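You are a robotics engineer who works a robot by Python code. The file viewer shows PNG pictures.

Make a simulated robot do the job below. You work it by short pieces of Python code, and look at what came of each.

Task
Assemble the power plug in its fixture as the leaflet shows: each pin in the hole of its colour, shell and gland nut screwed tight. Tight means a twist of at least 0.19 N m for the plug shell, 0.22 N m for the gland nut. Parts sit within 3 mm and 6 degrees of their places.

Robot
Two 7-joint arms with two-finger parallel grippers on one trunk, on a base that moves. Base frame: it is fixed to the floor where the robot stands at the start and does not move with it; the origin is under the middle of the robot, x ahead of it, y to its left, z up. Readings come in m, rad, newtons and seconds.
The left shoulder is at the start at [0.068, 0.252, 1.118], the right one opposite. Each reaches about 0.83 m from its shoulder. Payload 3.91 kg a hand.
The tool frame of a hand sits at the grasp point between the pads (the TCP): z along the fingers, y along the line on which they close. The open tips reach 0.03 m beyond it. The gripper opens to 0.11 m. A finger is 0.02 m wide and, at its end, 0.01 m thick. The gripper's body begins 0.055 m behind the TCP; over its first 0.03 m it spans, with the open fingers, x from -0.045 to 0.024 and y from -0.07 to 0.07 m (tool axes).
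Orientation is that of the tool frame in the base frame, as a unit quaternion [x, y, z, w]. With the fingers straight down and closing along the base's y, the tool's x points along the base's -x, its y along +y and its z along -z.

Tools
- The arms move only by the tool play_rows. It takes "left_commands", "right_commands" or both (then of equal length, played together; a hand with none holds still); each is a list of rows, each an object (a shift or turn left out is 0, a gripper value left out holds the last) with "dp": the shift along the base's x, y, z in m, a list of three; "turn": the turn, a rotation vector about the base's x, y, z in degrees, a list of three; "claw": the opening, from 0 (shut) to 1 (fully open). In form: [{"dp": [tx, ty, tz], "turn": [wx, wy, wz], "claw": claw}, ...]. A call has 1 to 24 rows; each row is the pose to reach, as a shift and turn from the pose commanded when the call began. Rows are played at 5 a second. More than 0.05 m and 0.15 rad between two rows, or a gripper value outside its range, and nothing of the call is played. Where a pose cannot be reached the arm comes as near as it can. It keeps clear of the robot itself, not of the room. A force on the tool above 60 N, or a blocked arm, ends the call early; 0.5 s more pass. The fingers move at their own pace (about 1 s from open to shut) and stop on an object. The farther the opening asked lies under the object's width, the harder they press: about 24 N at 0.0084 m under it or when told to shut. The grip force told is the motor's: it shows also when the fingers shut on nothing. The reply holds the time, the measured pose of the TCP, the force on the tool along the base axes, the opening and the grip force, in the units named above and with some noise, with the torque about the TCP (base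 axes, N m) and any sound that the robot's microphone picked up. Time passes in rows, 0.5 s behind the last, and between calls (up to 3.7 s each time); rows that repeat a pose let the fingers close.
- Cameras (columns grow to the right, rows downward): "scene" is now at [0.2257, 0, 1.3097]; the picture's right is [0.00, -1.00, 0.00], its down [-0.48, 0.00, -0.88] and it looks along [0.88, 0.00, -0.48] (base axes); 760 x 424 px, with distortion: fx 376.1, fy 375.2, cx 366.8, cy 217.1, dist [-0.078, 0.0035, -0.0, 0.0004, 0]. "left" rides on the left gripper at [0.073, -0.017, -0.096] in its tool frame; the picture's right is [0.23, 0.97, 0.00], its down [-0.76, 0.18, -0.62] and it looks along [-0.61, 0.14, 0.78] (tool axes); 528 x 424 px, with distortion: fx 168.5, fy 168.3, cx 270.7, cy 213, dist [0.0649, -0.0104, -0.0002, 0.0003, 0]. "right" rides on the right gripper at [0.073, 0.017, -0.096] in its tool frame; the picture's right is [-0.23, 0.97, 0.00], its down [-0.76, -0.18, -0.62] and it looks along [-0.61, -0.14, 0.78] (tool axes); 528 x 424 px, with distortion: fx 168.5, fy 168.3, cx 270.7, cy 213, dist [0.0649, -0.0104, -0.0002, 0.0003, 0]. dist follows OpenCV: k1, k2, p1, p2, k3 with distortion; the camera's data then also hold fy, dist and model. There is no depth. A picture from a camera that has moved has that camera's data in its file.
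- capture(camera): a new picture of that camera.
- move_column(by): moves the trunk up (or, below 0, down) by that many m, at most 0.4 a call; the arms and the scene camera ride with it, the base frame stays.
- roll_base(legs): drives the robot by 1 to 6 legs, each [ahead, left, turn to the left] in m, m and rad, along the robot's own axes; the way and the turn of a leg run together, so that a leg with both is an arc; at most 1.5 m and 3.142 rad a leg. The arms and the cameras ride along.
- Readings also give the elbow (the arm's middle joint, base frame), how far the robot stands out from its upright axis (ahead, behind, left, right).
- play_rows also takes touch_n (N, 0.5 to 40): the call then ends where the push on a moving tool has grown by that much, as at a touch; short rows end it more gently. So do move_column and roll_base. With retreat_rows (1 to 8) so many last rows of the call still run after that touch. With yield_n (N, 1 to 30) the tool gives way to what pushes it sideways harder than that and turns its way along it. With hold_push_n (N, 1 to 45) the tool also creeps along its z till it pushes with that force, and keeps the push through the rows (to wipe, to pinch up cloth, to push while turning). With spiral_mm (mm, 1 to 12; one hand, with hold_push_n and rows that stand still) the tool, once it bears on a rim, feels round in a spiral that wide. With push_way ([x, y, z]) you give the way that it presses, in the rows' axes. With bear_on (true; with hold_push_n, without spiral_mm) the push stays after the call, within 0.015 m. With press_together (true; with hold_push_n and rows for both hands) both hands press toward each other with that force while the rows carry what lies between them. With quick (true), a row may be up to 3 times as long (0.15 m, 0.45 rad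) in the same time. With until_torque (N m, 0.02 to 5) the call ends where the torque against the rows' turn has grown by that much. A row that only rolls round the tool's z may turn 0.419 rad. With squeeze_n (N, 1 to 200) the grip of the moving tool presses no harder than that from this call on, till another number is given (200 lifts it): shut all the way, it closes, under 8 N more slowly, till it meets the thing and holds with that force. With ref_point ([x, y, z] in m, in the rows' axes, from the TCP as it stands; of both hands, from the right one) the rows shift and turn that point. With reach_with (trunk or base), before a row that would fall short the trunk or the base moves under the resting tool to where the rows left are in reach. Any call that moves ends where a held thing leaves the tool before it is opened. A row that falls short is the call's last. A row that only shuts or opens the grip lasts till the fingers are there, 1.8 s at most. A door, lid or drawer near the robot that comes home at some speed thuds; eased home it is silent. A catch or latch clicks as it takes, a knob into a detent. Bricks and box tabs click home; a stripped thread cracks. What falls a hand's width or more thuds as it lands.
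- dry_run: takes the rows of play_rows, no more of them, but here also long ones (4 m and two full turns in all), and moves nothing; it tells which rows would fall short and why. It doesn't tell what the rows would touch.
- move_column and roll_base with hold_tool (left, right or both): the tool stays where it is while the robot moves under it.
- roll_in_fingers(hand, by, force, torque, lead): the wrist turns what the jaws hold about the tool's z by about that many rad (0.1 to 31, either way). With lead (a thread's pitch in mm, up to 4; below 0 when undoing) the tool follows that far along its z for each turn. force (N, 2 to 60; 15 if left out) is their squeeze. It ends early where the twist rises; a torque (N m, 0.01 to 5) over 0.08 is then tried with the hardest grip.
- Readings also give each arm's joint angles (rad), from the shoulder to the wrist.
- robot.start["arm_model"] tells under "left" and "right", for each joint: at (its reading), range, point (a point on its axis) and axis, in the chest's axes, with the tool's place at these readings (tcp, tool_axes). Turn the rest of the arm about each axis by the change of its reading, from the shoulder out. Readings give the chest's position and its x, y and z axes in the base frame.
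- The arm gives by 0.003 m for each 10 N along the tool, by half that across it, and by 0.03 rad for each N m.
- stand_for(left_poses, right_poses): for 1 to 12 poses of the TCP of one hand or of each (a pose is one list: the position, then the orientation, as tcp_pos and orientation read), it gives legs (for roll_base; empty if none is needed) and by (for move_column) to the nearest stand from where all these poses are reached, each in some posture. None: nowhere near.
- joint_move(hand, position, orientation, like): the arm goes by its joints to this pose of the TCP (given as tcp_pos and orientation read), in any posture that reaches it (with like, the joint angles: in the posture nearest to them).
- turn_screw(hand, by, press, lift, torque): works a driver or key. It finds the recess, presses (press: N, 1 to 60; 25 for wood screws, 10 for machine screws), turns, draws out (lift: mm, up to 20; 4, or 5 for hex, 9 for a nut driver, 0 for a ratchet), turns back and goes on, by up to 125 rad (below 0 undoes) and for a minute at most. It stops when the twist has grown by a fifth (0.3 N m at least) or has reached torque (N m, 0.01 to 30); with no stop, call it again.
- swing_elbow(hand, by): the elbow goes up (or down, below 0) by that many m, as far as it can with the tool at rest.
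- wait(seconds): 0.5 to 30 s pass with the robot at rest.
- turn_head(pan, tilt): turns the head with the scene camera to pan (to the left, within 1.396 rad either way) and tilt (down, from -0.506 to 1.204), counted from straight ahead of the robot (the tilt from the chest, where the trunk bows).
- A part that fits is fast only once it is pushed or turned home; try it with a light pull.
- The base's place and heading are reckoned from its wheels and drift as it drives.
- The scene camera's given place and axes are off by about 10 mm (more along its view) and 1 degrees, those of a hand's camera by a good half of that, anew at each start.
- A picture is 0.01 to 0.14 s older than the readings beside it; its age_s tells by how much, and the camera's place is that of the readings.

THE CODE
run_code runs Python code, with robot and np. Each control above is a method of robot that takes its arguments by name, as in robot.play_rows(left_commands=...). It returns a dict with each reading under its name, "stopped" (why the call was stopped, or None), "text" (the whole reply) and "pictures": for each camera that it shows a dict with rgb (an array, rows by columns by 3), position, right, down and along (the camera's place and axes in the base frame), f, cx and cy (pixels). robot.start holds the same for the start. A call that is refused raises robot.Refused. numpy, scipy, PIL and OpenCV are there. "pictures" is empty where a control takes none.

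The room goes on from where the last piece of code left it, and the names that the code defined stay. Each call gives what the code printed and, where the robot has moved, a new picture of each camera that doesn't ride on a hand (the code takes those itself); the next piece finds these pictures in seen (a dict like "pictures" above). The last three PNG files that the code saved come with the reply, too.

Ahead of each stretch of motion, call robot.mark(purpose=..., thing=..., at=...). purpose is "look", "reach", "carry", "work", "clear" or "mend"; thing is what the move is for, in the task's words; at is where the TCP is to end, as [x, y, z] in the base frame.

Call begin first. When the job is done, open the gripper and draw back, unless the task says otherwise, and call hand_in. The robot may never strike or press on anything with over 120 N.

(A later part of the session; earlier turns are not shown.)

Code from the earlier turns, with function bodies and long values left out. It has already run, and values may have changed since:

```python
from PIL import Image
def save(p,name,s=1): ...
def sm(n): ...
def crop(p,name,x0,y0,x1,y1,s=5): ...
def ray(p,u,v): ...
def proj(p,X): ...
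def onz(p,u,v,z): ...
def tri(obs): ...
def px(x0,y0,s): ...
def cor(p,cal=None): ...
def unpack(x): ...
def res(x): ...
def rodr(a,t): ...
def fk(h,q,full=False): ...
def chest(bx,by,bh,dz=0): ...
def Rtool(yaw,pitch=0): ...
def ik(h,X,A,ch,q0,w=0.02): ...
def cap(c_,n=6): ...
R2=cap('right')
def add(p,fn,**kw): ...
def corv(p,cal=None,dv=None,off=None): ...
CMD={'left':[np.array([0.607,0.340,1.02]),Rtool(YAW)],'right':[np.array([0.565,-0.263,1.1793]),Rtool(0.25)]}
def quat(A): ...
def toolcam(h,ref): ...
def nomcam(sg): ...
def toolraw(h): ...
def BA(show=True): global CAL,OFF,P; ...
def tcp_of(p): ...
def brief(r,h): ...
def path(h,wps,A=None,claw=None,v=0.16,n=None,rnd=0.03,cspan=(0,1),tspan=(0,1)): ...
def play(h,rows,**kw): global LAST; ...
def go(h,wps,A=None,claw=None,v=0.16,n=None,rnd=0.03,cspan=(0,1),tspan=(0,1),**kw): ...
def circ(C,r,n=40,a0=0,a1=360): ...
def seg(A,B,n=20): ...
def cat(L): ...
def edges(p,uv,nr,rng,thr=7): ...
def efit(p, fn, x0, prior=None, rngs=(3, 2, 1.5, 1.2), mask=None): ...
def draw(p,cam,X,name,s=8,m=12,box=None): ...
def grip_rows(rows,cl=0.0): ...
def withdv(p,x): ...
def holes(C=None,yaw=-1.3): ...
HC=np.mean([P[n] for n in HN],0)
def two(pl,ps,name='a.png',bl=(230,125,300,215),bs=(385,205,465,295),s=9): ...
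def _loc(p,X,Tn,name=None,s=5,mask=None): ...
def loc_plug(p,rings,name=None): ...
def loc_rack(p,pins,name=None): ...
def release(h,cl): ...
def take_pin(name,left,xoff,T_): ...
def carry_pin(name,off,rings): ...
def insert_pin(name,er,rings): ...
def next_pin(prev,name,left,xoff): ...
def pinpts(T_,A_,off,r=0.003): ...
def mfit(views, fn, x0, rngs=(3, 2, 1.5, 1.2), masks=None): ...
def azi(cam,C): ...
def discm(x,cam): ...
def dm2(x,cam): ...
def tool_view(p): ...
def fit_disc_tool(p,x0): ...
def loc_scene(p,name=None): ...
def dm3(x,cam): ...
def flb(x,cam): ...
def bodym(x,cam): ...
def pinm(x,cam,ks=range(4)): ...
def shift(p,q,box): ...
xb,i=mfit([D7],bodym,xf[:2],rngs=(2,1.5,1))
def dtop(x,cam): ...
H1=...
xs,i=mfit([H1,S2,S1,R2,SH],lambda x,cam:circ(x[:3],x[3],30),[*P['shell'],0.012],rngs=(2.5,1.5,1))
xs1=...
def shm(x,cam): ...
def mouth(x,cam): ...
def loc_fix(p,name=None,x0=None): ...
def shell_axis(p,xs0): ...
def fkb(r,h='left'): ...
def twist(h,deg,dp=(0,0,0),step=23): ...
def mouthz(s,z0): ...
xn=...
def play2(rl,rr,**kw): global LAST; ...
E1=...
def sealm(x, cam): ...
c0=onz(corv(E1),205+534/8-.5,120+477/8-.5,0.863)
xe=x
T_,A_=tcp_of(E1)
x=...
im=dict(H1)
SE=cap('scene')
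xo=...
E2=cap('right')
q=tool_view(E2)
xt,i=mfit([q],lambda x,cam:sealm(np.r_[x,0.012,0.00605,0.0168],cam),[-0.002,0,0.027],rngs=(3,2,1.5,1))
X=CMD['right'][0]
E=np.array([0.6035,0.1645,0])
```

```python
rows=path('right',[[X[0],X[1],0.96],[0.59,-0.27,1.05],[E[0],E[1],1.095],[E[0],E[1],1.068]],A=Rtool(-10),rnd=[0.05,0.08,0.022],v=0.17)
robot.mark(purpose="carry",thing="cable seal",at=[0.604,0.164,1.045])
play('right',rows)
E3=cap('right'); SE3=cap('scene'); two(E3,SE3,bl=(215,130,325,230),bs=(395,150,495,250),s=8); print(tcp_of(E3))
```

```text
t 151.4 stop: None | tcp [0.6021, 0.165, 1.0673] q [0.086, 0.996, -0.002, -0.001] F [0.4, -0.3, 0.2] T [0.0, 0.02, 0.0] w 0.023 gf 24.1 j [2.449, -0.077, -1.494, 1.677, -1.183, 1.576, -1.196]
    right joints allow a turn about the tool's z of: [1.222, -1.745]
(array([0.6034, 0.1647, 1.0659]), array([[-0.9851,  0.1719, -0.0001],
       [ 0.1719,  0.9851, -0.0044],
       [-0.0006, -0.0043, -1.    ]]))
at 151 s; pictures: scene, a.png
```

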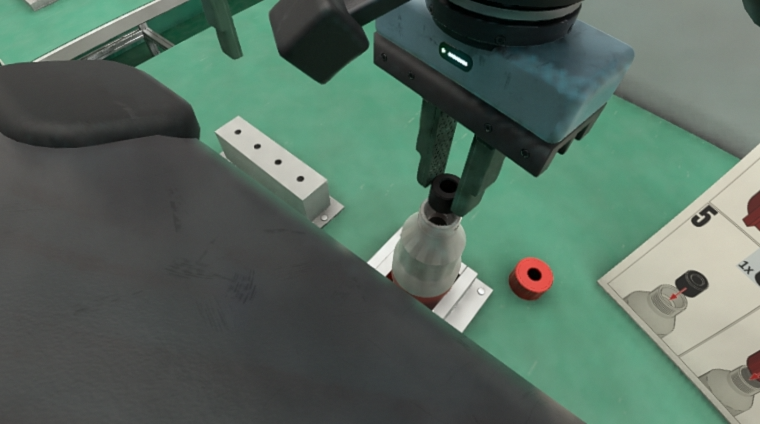

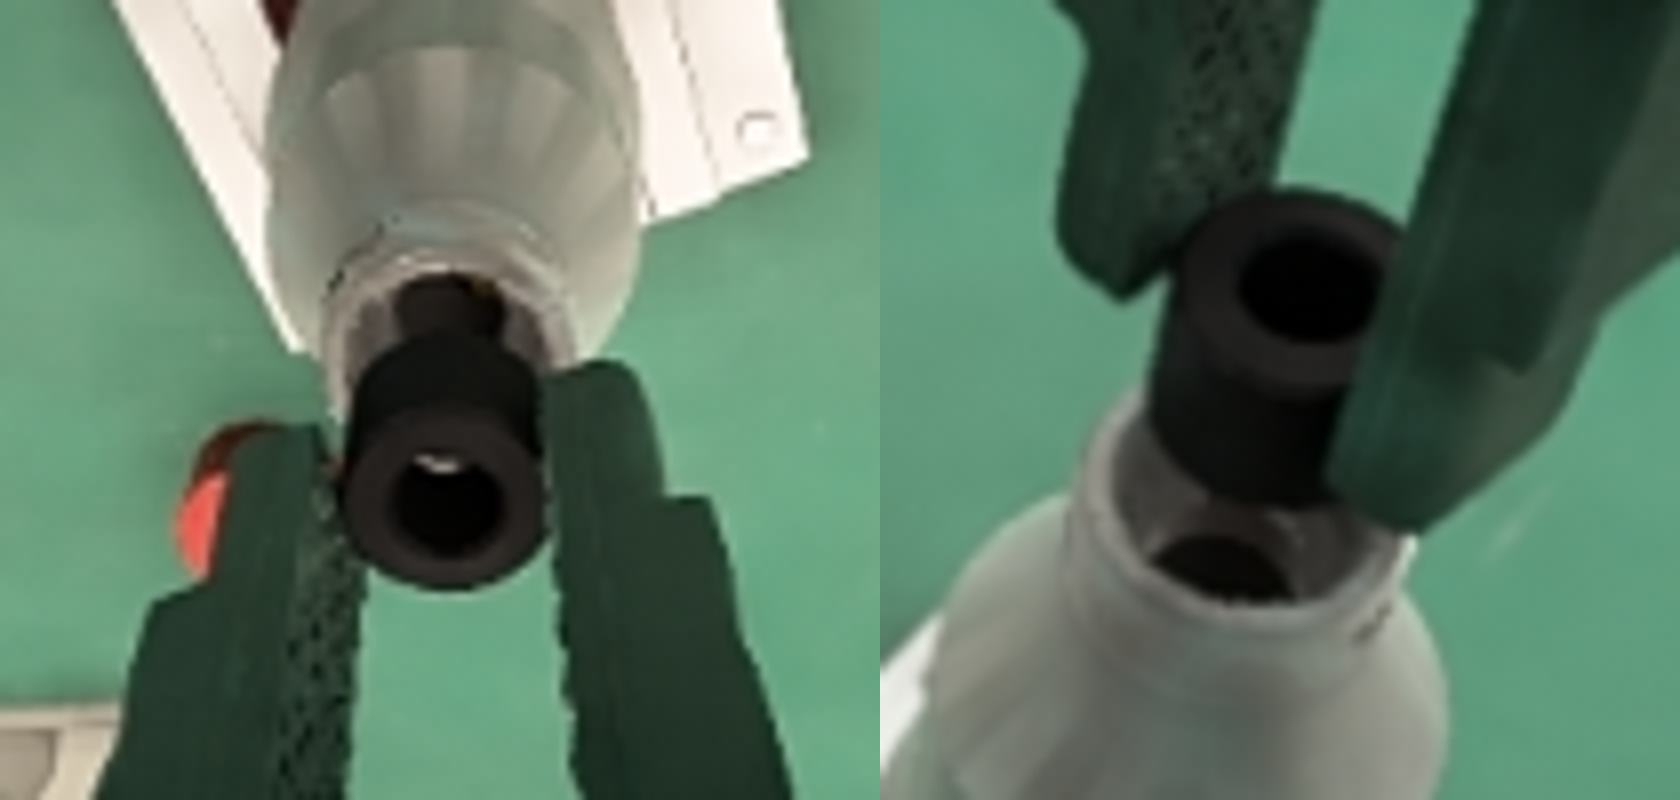

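```python
loc_scene(SE3); T_,A_=loc_fix(E3)
def neck(x,cam):
    az=azi(cam,HC)
    if cam['cam']=='scene': return cat([circ(x[:3],x[3],40),circ(x[:3],x[4],30,az-80,az+80)])
    return circ(x[:3],x[3],40,az+95,az+265)
xk,i=mfit([E3,SE],neck,[0.6058,0.164,1.008,0.0125,0.0164],rngs=(2,1.5,1)); print('neck',xk,i)
def sm2(x,cam):
    az=azi(cam,HC)
    if cam['cam']=='scene': return cat([circ(x[:3],x[3],20,az-40,az+45),circ([x[0],x[1],x[2]-x[4]],x[3],24,az+95,az+190),circ([x[0],x[1],x[2]+x[5]],x[6],20,az-30,az+210)])
    return cat([circ(x[:3],x[3],20,az-50,az+50),circ([x[0],x[1],x[2]-x[4]],x[3],12,az+95,az+145),circ([x[0],x[1],x[2]-x[4]],x[3],12,az+215,az+265),circ([x[0],x[1],x[2]+x[5]],x[6],24)])
c0=T_+A_@xt
xq,i=mfit([E3,SE3],sm2,[*c0,0.012,0.0168,0.001,0.0062],rngs=(2.5,1.5,1)); print('seal',xq,i,'from tool',c0)
print('offset',xk[:3]-xq[:3])
for v,nm in((E3,'a.png'),(SE3,'b.png')):
    cam=corv(v); im=dict(v); im['rgb']=(255*(v['rgb']/255.)**0.6).astype(np.uint8)
    draw(im,cam,np.vstack([sm2(xq,cam)[0],circ(xk[:3],xk[3],24,azi(cam,HC)+80,azi(cam,HC)+280)[0]]),nm,13,m=8)
```

```text
loc [ 0.7 -0.2 -0.7] (110, 110, 0.1)
loc [ 1.3  0.4 -0. ] (100, 160, 0.2) tcp [0.6046 0.1652 1.0659] z [-0.0001 -0.0044 -1.    ]
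neck [0.6057 0.1645 1.0079 0.0124 0.0164] ([34, 70], 0.12)
seal [0.6055 0.1644 1.0405 0.0118 0.017  0.0013 0.0066] ([64, 58], 0.1) from tool [0.6055 0.1647 1.0403]
offset [ 0.0003  0.0001 -0.0327]
a.png origin 250 155 scale 13
b.png origin 416 164 scale 13
at 151 s; pictures: a.png, b.png
```

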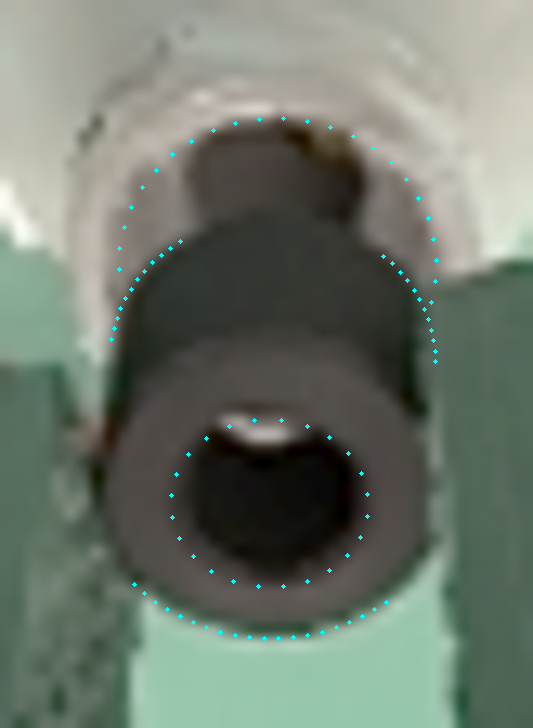

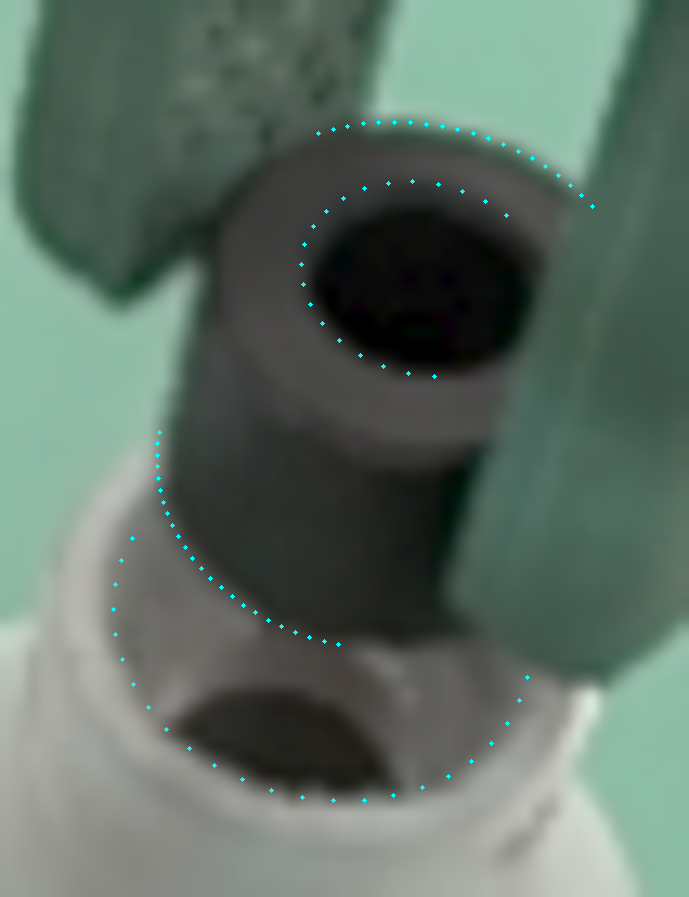

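```python
robot.mark(purpose="work",thing="cable seal",at=[0.604,0.1645,1.045])
X=CMD['right'][0].copy(); d_=[0.0003,0.0001]
rows=[{'dp':[d_[0],d_[1],z]} for z in np.linspace(0,-0.023,6)[1:]]
r=play('right',rows,touch_n=4); CMD['right'][0][:2]=X[:2]+d_
E4=cap('right'); SE4=cap('scene'); two(E4,SE4,bl=(215,130,325,230),bs=(395,160,495,260),s=8); T_,A_=loc_fix(E4)
```

```text
(commanded pose reset from the reading)
t 152.9 stop: stopped in row 5 (right hand): the force on the tool changed by as much as was asked; the commanded pose now lies on the row's line, as far along as the tool got | tcp [0.6028, 0.1647, 1.0518] q [0.086, 0.996, -0.001, -0.001] F [0.0, 0.2, -0.5] T [0.01, -0.01, 0.04] w 0.023 gf 24.0 j [2.424, -0.079, -1.515, 1.693, -1.21, 1.557, -1.185]
    right joints allow a turn about the tool's z of: [2.094, -1.745]
    stopped in row 5 (right hand): the force on the tool changed by as much as was asked; the commanded pose now lies on the row's line, as far along as the tool got
loc [2.3 0.9 0.6] (97, 160, 0.2) tcp [0.6055 0.1654 1.0517] z [-0.0027 -0.0034 -1.    ]
at 153 s; pictures: scene, a.png
```

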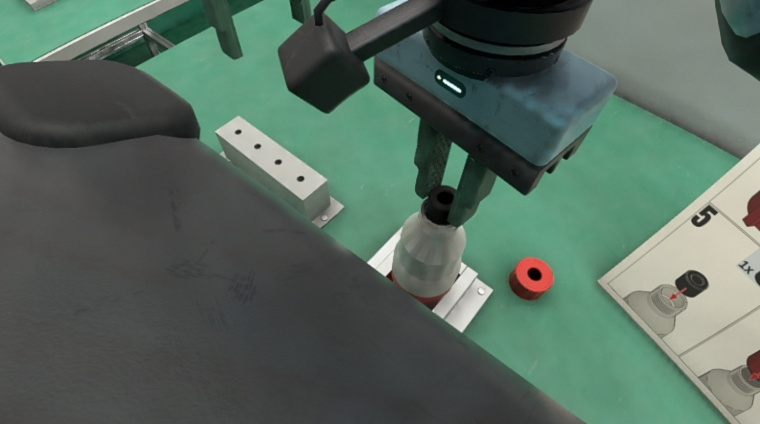

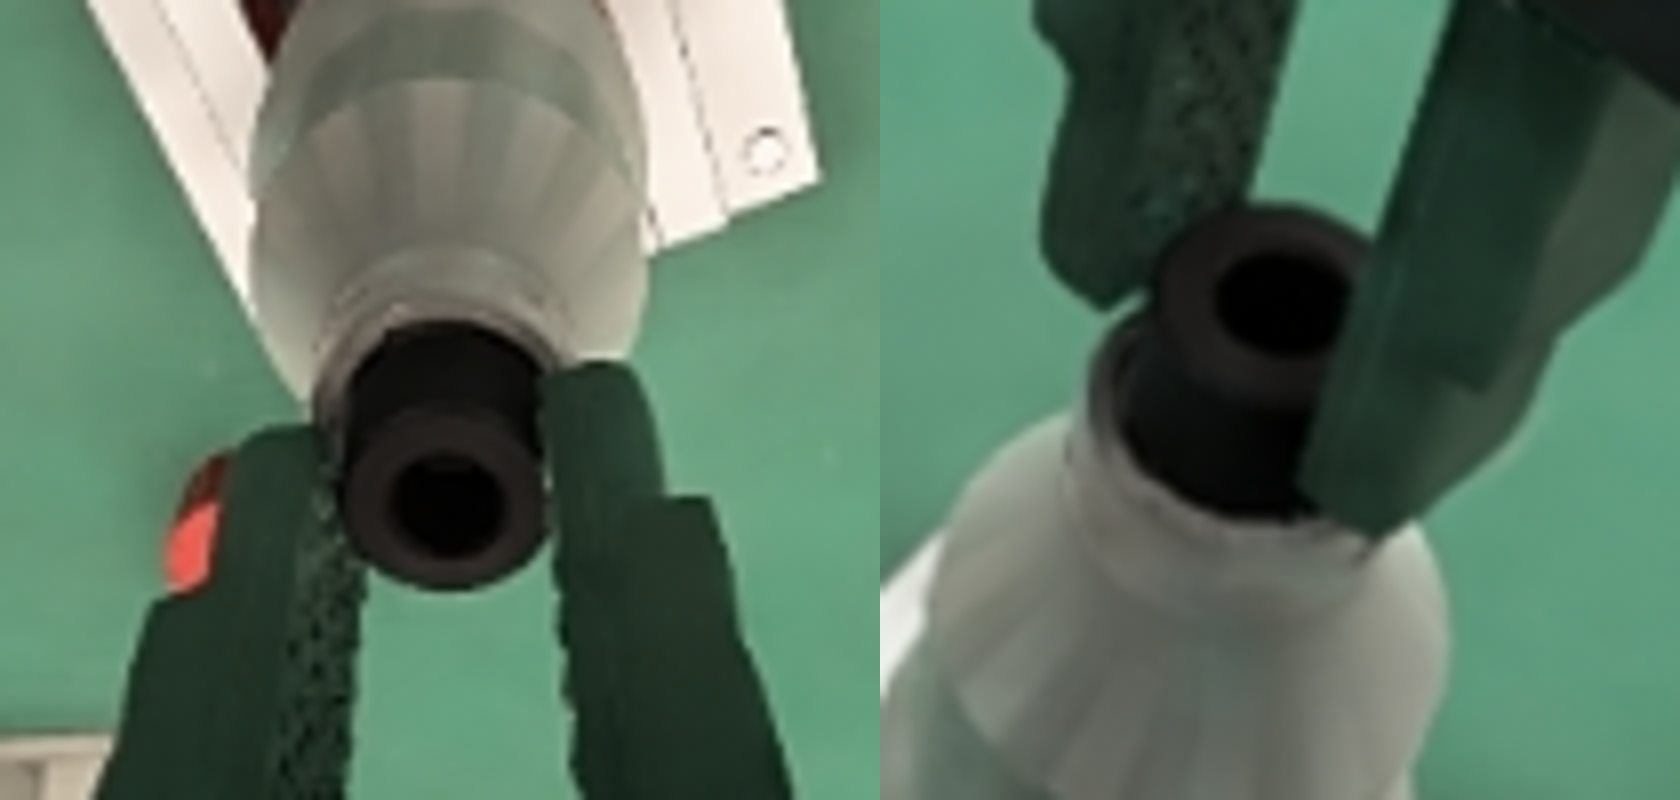

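```python
loc_scene(SE4)
xk2,i=mfit([E4,SE],lambda x,cam:neck(np.r_[x,xk[2:]],cam),xk[:2],rngs=(1.5,1.2,1)); print('neck',xk2,i)
print('neck hand only',mfit([E4],lambda x,cam:neck(np.r_[x,xk[2:]],cam),xk[:2],rngs=(1.5,1.2,1)),mfit([E3],lambda x,cam:neck(np.r_[x,xk[2:]],cam),xk[:2],rngs=(1.5,1.2,1)))
c0=T_+A_@xt
xq2,i=mfit([E4,SE4],lambda x,cam:sm2(np.r_[x,xq[3:]],cam),c0,rngs=(1.5,1.2,1)); print('seal',xq2,i,'from tool',c0)
def shoulder(x,cam):
    az=azi(cam,HC); return cat([circ([x[0],x[1],xk[2]-0.0376],x[2],14,az+60,az+100),circ([x[0],x[1],xk[2]-0.0376],x[2],14,az+260,az+300),circ([x[0],x[1],xk[2]-0.0376],x[2],20,az+140,az+220)])
for v in (E3,E4,SE,SE4): print(mfit([v],shoulder,[*xk[:2],0.028],rngs=(1.5,1.2,1)))
ims=[]
for v,bx in((E4,(245,160,295,210)),(SE4,(412,182,462,232))):
    im=dict(v); im['rgb']=(255*(v['rgb']/255.)**0.45).astype(np.uint8); ims.append(crop(im,'a.png',*bx,15))
im=Image.new('RGB',(1500,750)); im.paste(ims[0],(0,0)); im.paste(ims[1],(750,0)); im.save('a.png')
```

```text
loc [ 0.6 -0.1 -0.7] (110, 110, 0.1)
neck [0.6058 0.1646] ([37, 69], 0.19)
neck hand only (array([0.6058, 0.1649]), ([34], 0.1)) (array([0.6057, 0.1646]), ([33], 0.09))
seal [0.6061 0.1644 1.0258] ([59, 37], 0.29) from tool [0.6064 0.165  1.0261]
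(array([0.6057, 0.1644, 0.0277]), ([47], 0.09))
(array([0.6062, 0.1642, 0.0278]), ([43], 0.09))
(array([0.6058, 0.1645, 0.0278]), ([47], 0.1))
(array([0.6059, 0.1646, 0.0278]), ([45], 0.1))
at 153 s; pictures: a.png
```

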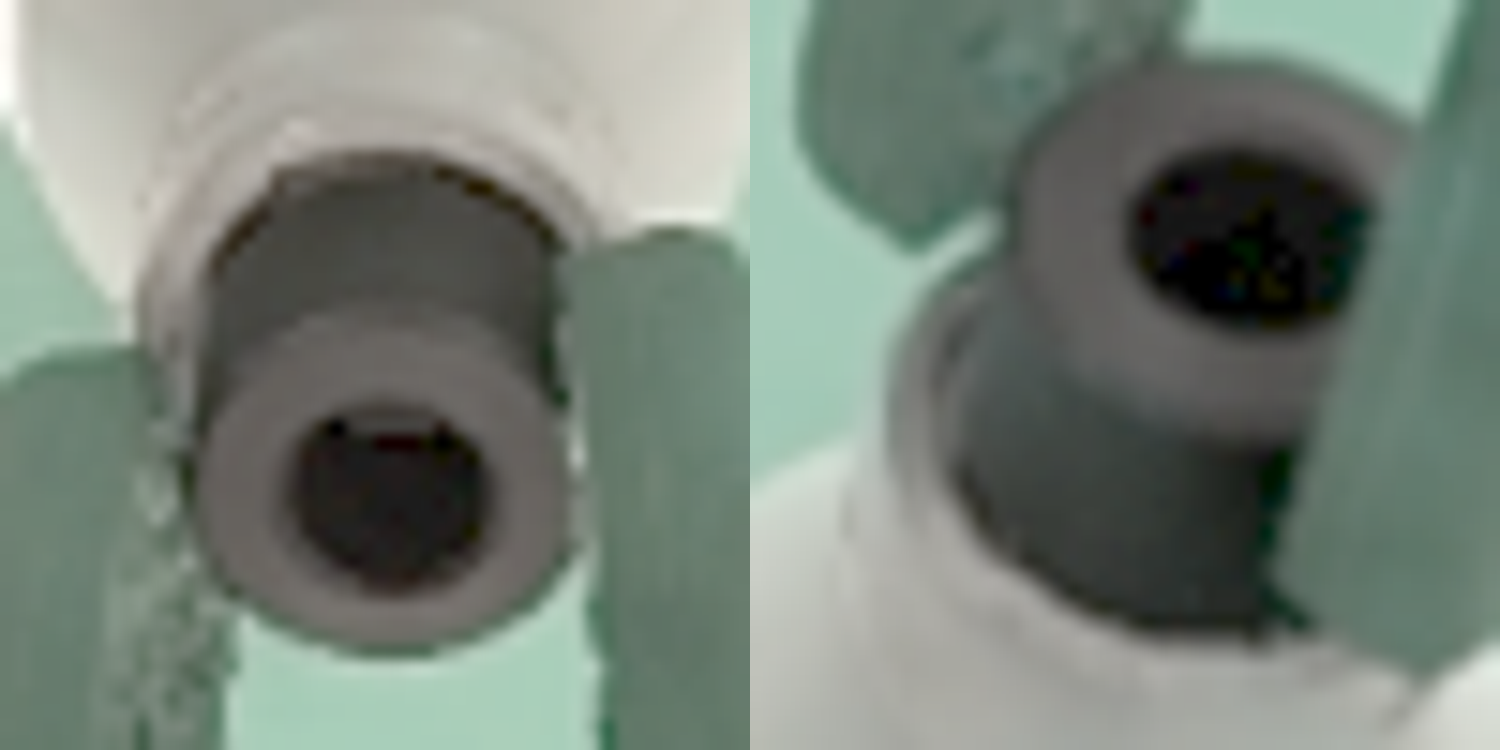

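```python
X=CMD['right'][0].copy(); d_=[-0.0005,0.0002]
rows=[{'dp':[d_[0],d_[1],z]} for z in [0.0002,-0.0015,-0.0035,-0.006,-0.0087]]
r=play('right',rows,touch_n=7); CMD['right'][0][:2]=X[:2]+d_
E5=cap('right'); SE5=cap('scene'); two(E5,SE5,bl=(215,130,325,230),bs=(395,160,495,260),s=8); T_,A_=loc_fix(E5)
```

```text
t 154.3 stop: None | tcp [0.6039, 0.1664, 1.0437] q [0.086, 0.996, -0.002, -0.001] F [-0.1, -0.6, 0.8] T [-0.02, 0.02, 0.0] w 0.023 gf 23.3 j [2.412, -0.079, -1.527, 1.703, -1.223, 1.545, -1.18]
    right joints allow a turn about the tool's z of: [2.618, -1.745]
loc [1.7 0.6 0.1] (94, 160, 0.19) tcp [0.6051 0.1653 1.0428] z [-0.002  -0.0034 -1.    ]
at 154 s; pictures: scene, a.png
```

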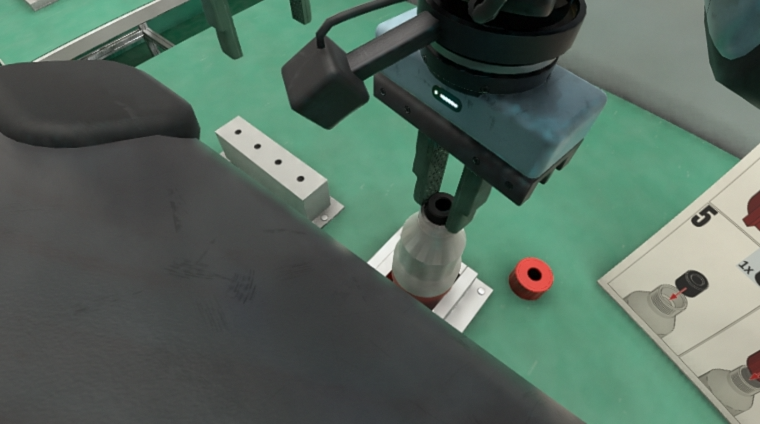

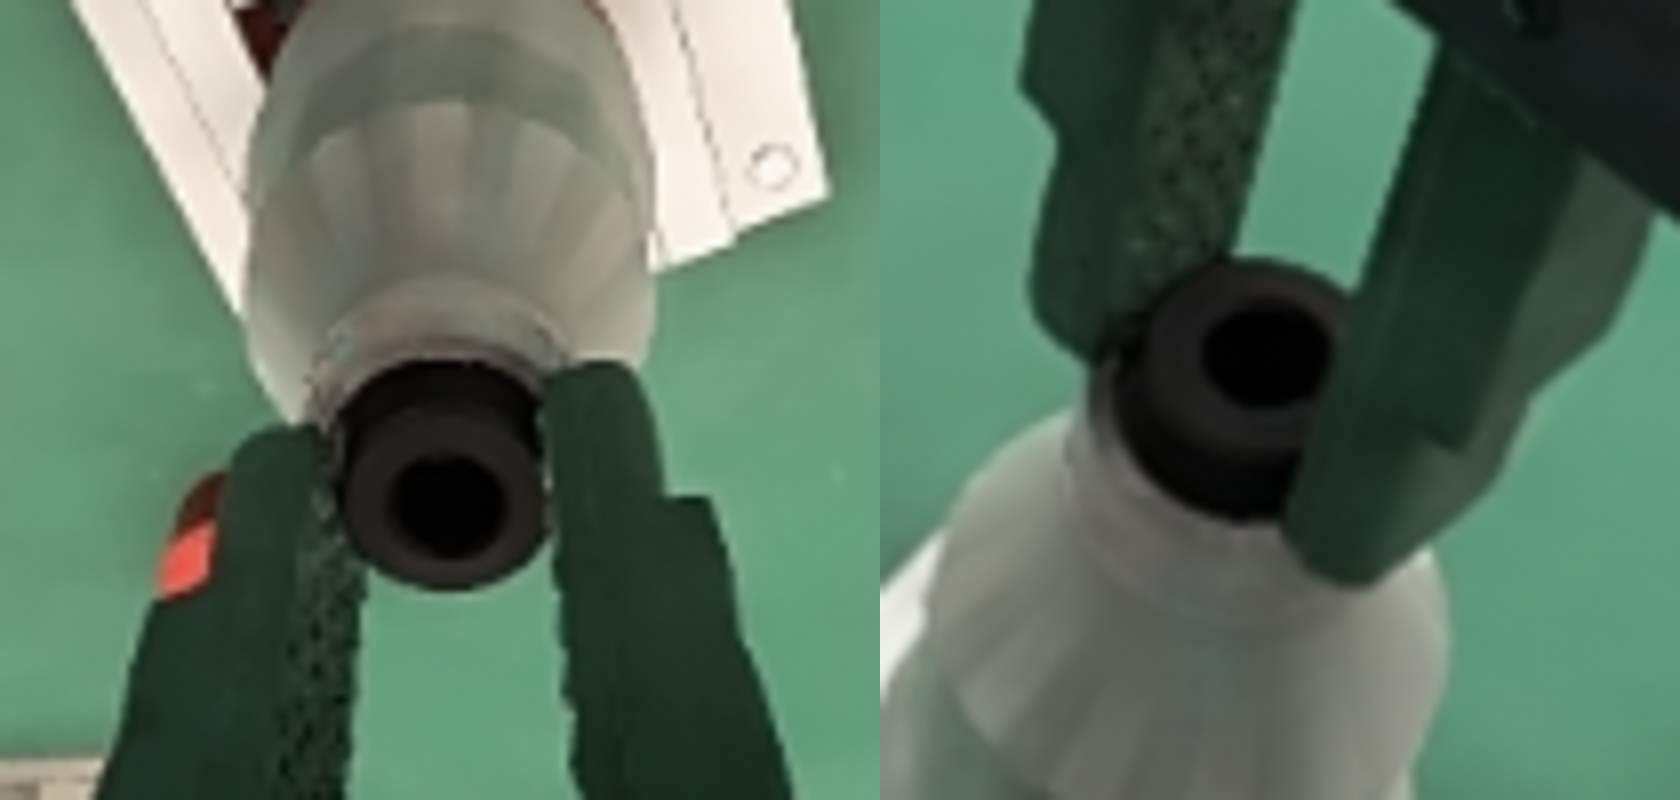

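```python
robot.mark(purpose="clear",thing="cable seal",at=np.round(CMD['right'][0],3).tolist())
r=play('right',release('right',0.33))
E6=cap('right'); SE6=cap('scene'); two(E6,SE6,bl=(215,130,325,230),bs=(395,160,495,260),s=8); T_,A_=loc_fix(E6); loc_scene(SE6)
def st(x,cam):
    az=azi(cam,HC); return cat([circ(x[:3],xq[3],20,az-35,az+35),circ([x[0],x[1],x[2]+xq[5]],xq[6],24)])
for v,s,z in((E5,SE5,1.017),(E6,SE6,1.012)):
    if 'dv' not in s: loc_scene(s)
    print(mfit([v,s],st,[*xk[:2],z],rngs=(2,1.5,1)))
```

```text
t 154.9 stop: None | tcp [0.6039, 0.1664, 1.0441] q [0.086, 0.996, -0.002, -0.001] F [-0.6, 0.2, 0.3] T [-0.02, -0.03, -0.02] w 0.0358 gf 0.1 j [2.412, -0.079, -1.527, 1.703, -1.222, 1.545, -1.18]
    left_mean force: [-0.05, -0.06, -0.03]
    right_mean force: [0.01, 0.16, 0.11]
    right joints allow a turn about the tool's z of: [2.618, -1.745]
loc [1.7 0.6 0.1] (94, 160, 0.2) tcp [0.6052 0.1653 1.0431] z [-0.0019 -0.0035 -1.    ]
loc [ 0.6 -0.1 -0.7] (110, 110, 0.15)
loc [ 0.5 -0.2 -0.7] (110, 110, 0.15)
(array([0.6057, 0.1646, 1.0175]), ([44, 41], 0.18))
(array([0.6056, 0.1644, 1.0137]), ([43, 44], 0.19))
at 155 s; pictures: scene, a.png
```

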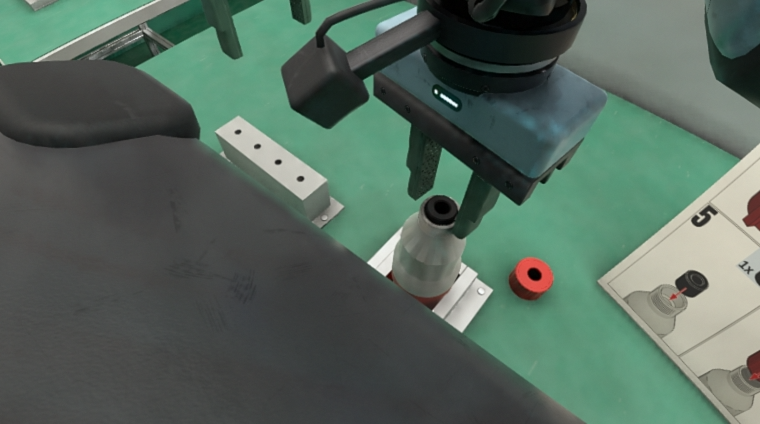

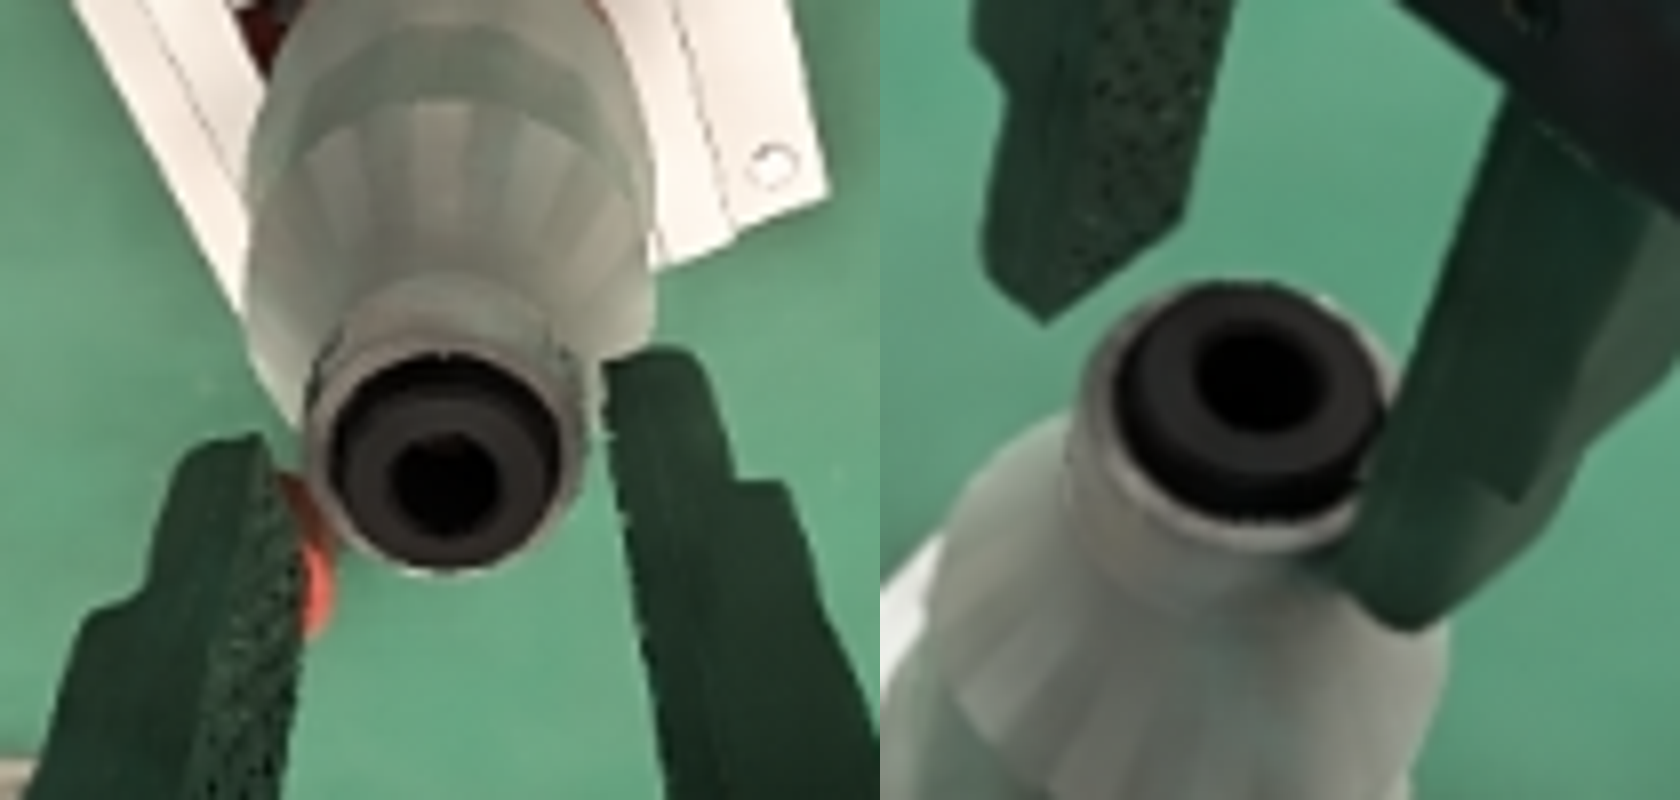

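```python
x,i=mfit([SE],lambda x,cam:circ([xk[0],xk[1],x[0]],xk[3],20,azi(cam,HC)-50,azi(cam,HC)+50),[xk[2]-0.013],rngs=(2,1.5,1)); print('bore depth',xk[2]-x,i)
X=CMD['right'][0]; E=np.array([xn[0]-0.0032,xn[1]-0.0002,0])
rows=path('right',[[X[0],X[1],1.09],[E[0],E[1],1.075],[E[0],E[1],0.925]],A=Rtool(22),claw=0.54,tspan=(0.1,0.55),cspan=(0.1,0.6),rnd=[0.025,0.045])
t=robot.dry_run(right_commands=rows)['text']; print(t)
if 'every row' in t and abs(xk[2]-x[0]-0.013)<0.0015:
    robot.mark(purpose="reach",thing="gland nut",at=[round(E[0],3),round(E[1],3),0.888])
    play('right',rows)
    N1=cap('right'); print(tcp_of(N1)); save(N1,'b.png',2)
```

```text
bore depth [0.013] ([19], 0.1)
every row is in reach
t 158.1 stop: None | tcp [0.6909, 0.0709, 0.9266] q [-0.19, 0.982, -0.002, 0.001] F [-0.1, 0.5, -0.1] T [0.02, 0.0, 0.05] w 0.0586 gf 0.0 j [2.119, 0.206, -1.649, 1.787, -1.531, 1.497, -1.941]
    right joints allow a turn about the tool's z of: [4.887, -1.047]
(array([0.691 , 0.0722, 0.925 ]), array([[-0.9278, -0.3732,  0.0008],
       [-0.3732,  0.9278, -0.0046],
       [ 0.001 , -0.0045, -1.    ]]))
at 158 s; pictures: scene, b.png
```

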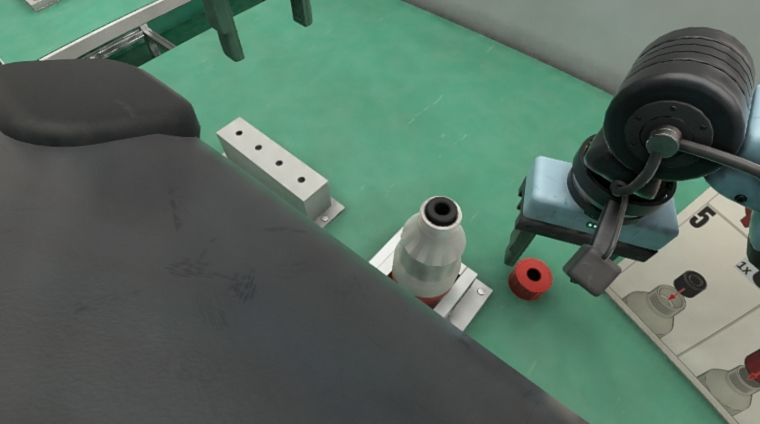

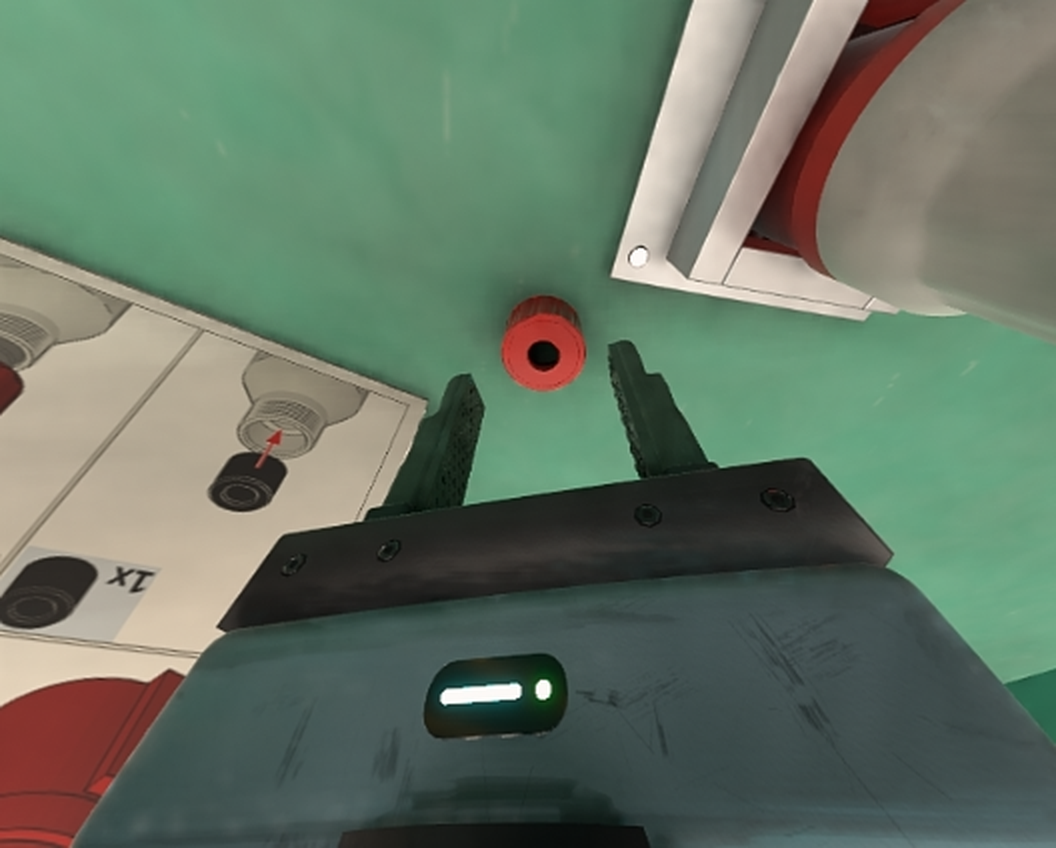

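```python
def nutm(x,cam): return sealm(np.r_[x[:3],xn[3],xn[4],0.0242],cam)
q=tool_view(N1); xt,i=mfit([q],nutm,onz(corv(q),271.5,177,0.054)); print(xt,i)
T_,A_=tcp_of(N1); print(T_+A_@xt,xn[:3])
d_=A_@(xt-np.array([-0.0022,-0.0002,0.016])); print(d_)
assert np.abs(d_[:2]).max()<0.004 and -0.045<d_[2]<-0.03
go('right',[CMD['right'][0]+d_],n=4)
N2=cap('right'); q=tool_view(N2); xt,i=mfit([q],nutm,[-0.0022,0,0.016]); print(xt,i); draw(q,corv(q),nutm(xt,corv(q))[0],'a.png',9,m=25)
```

```text
[-0.0007  0.0004  0.0528] ([82], 0.15)
[0.6915 0.0726 0.8722] [0.6941 0.0709 0.8704]
[-0.0016 -0.0002 -0.0368]
t 159.4 stop: None | tcp [0.6904, 0.0717, 0.8896] q [-0.19, 0.982, -0.002, 0.001] F [-0.1, -0.1, -0.3] T [0.01, -0.02, 0.0] w 0.0586 gf 0.1 j [2.059, 0.202, -1.696, 1.787, -1.6, 1.45, -1.934]
    right joints allow a turn about the tool's z of: [4.887, -1.047]
[-0.0022  0.0004  0.0158] ([82], 0.15)
a.png origin 221 138 scale 9
at 159 s; pictures: scene, a.png
```

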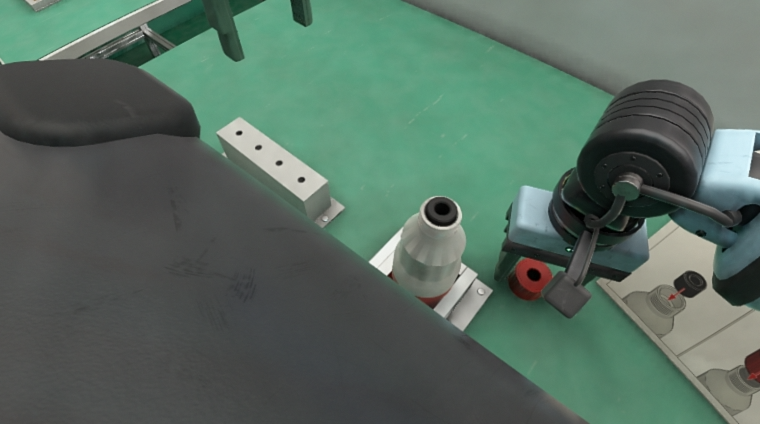

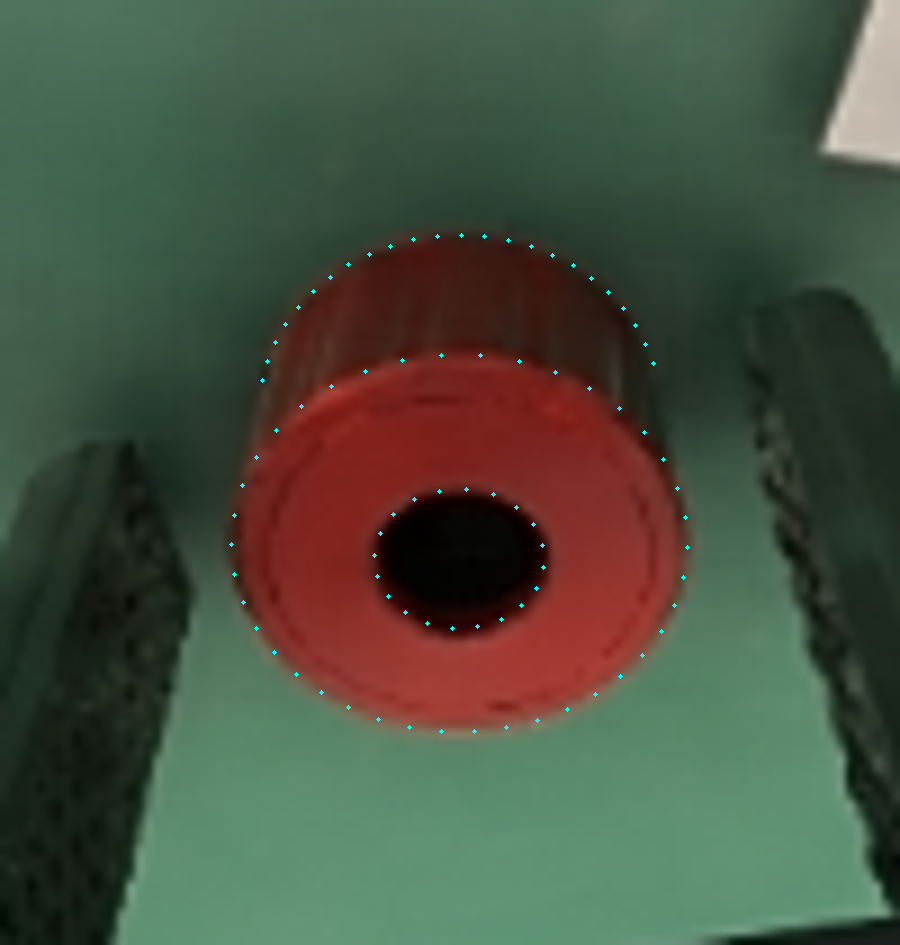

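```python
r=play('right',release('right',0.0))
assert 0.038<r['right_gripper_width']<0.044
X=CMD['right'][0]; E=np.array([0.6021,0.1649,0])
rows=path('right',[[X[0],X[1],1.08],[E[0],E[1],1.10],[E[0],E[1],1.064]],A=Rtool(5),tspan=(0.5,0.9),rnd=[0.05,0.02])
t=robot.dry_run(right_commands=rows)['text']; print(t)
if 'every row' in t:
    robot.mark(purpose="carry",thing="gland nut",at=[0.602,0.165,1.049])
    play('right',rows)
    N3=cap('right'); SN3=cap('scene'); two(N3,SN3,bl=(215,130,325,230),bs=(395,150,495,250),s=8)
    T_,A_=loc_fix(N3); loc_scene(SN3)
    xt,i=mfit([tool_view(N3)],nutm,xt); print(xt,i,T_+A_@xt)
    for v in (N3,SN3): print(mfit([v],shoulder,[*xk[:2],0.028],rngs=(1.5,1.2,1)))
```

```text
t 160.4 stop: None | tcp [0.6907, 0.0713, 0.8896] q [-0.19, 0.982, -0.001, 0.001] F [-0.1, -0.5, 0.6] T [-0.02, 0.01, 0.02] w 0.041 gf 24.1 j [2.059, 0.204, -1.696, 1.787, -1.6, 1.45, -1.936]
    left_mean force: [-0.08, 0.0, -0.15]
    right_mean force: [0.0, 0.02, 0.1]
    right joints allow a turn about the tool's z of: [4.887, -1.047]
every row is in reach
t 163.8 stop: None | tcp [0.6024, 0.1661, 1.0641] q [-0.045, 0.999, 0.0, 0.0] F [0.3, -0.1, -0.1] T [0.0, -0.02, -0.03] w 0.041 gf 23.8 j [2.424, -0.082, -1.475, 1.682, -1.208, 1.593, -1.442]
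    right joints allow a turn about the tool's z of: [1.745, -1.571]
loc [1.9 0.5 1.6] (97, 160, 0.18) tcp [0.6032 0.166  1.0631] z [ 0.0009 -0.0017 -1.    ]
loc [ 0.6 -0.2 -0.7] (110, 110, 0.11)
[-0.0025 -0.0003  0.0164] ([77], 0.2) [0.6057 0.1658 1.0467]
(array([0.6057, 0.1644, 0.0277]), ([45], 0.19))
(array([0.6059, 0.1646, 0.0278]), ([45], 0.1))
at 164 s; pictures: scene, a.png
```

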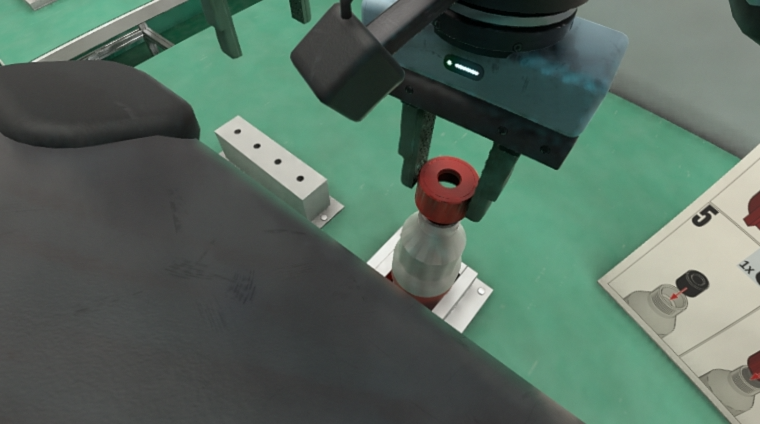

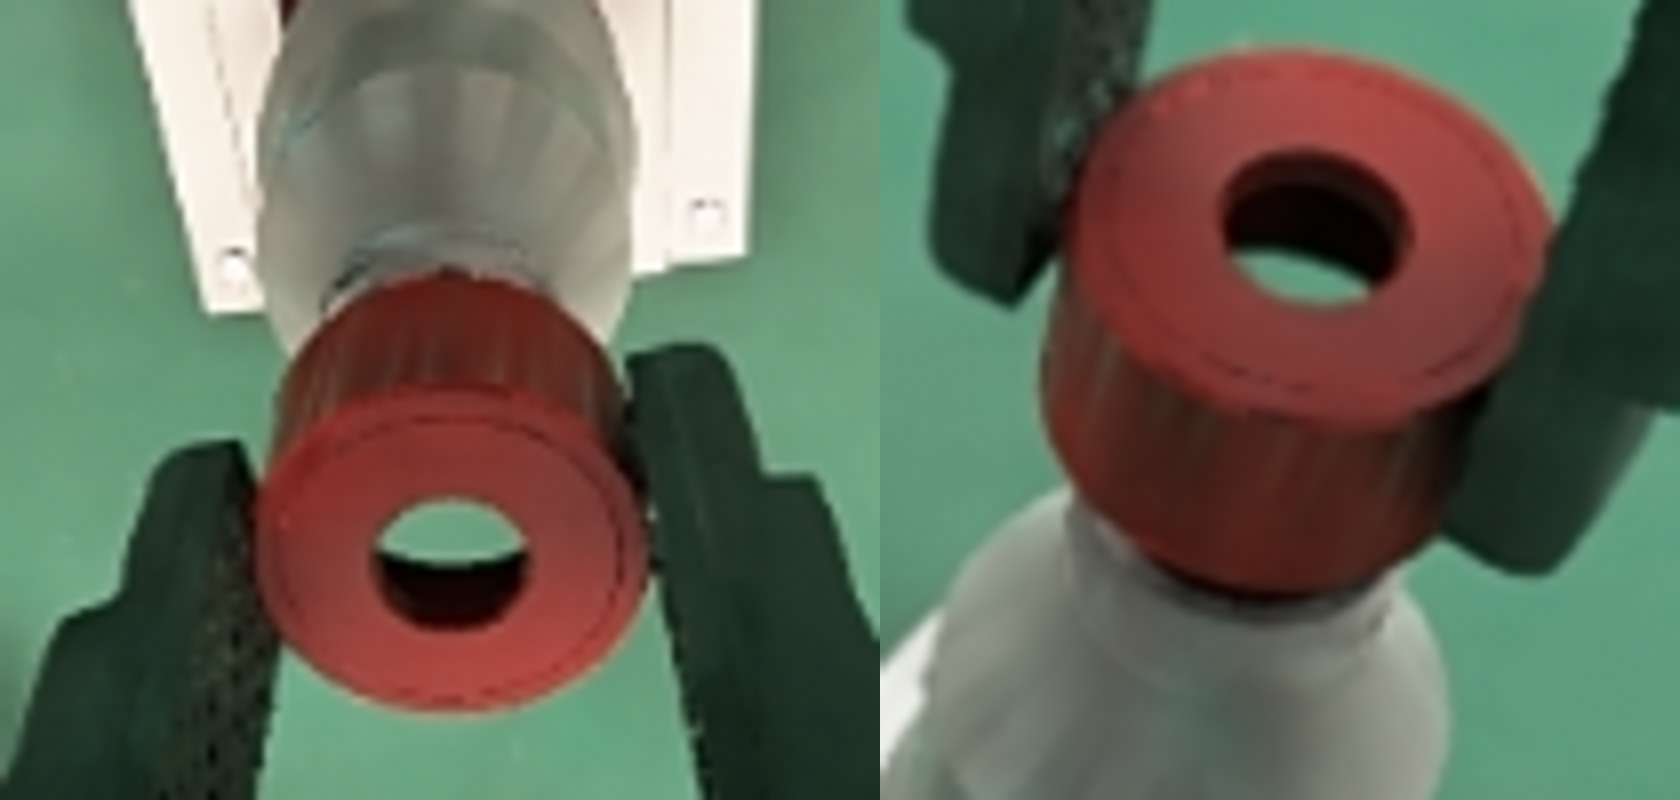

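```python
xq3,i=mfit([N3,SN3],nutm,T_+A_@xt,rngs=(2,1.5,1)); print(xq3,i)
d_=np.array([0.6058,0.1645])-xq3[:2]-[0.0002,0]; print(d_); assert np.abs(d_).max()<0.0025
robot.mark(purpose="work",thing="gland nut",at=[0.602,0.164,1.038])
X=CMD['right'][0].copy()
rows=[{'dp':[d_[0],d_[1],z]} for z in np.linspace(0,-0.026,9)[1:]]
r=play('right',rows,touch_n=4); CMD['right'][0][:2]=X[:2]+d_
N4=cap('right'); SN4=cap('scene'); two(N4,SN4,bl=(215,130,325,230),bs=(395,160,495,260),s=8)
T_,A_=loc_fix(N4); loc_scene(SN4); xq4,i=mfit([N4,SN4],nutm,T_+A_@xt,rngs=(2,1.5,1)); print('nut',xq4,i)
print(robot.dry_run(right_commands=twist('right',-200))['text'])
```

```text
[0.6059 0.1656 1.0468] ([74, 62], 0.25)
[-0.0003 -0.0011]
(commanded pose reset from the reading)
t 166.1 stop: stopped in row 8 (right hand): the force on the tool changed by as much as was asked; the commanded pose now lies on the row's line, as far along as the tool got | tcp [0.601, 0.165, 1.0427] q [-0.045, 0.999, 0.001, 0.0] F [0.0, -0.5, 1.3] T [0.03, -0.01, -0.03] w 0.041 gf 24.1 j [2.389, -0.077, -1.506, 1.717, -1.246, 1.562, -1.424]
    right joints allow a turn about the tool's z of: [2.793, -1.571]
    stopped in row 8 (right hand): the force on the tool changed by as much as was asked; the commanded pose now lies on the row's line, as far along as the tool got
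loc [ 1.6 -1.7 -0.3] (88, 160, 0.2) tcp [0.6025 0.1643 1.0408] z [ 0.0014 -0.0013 -1.    ]
loc [ 0.6 -0.1 -0.6] (110, 110, 0.1)
nut [0.6054 0.1639 1.0241] ([76, 68], 0.25)
every row is in reach
at 166 s; pictures: scene, a.png
```

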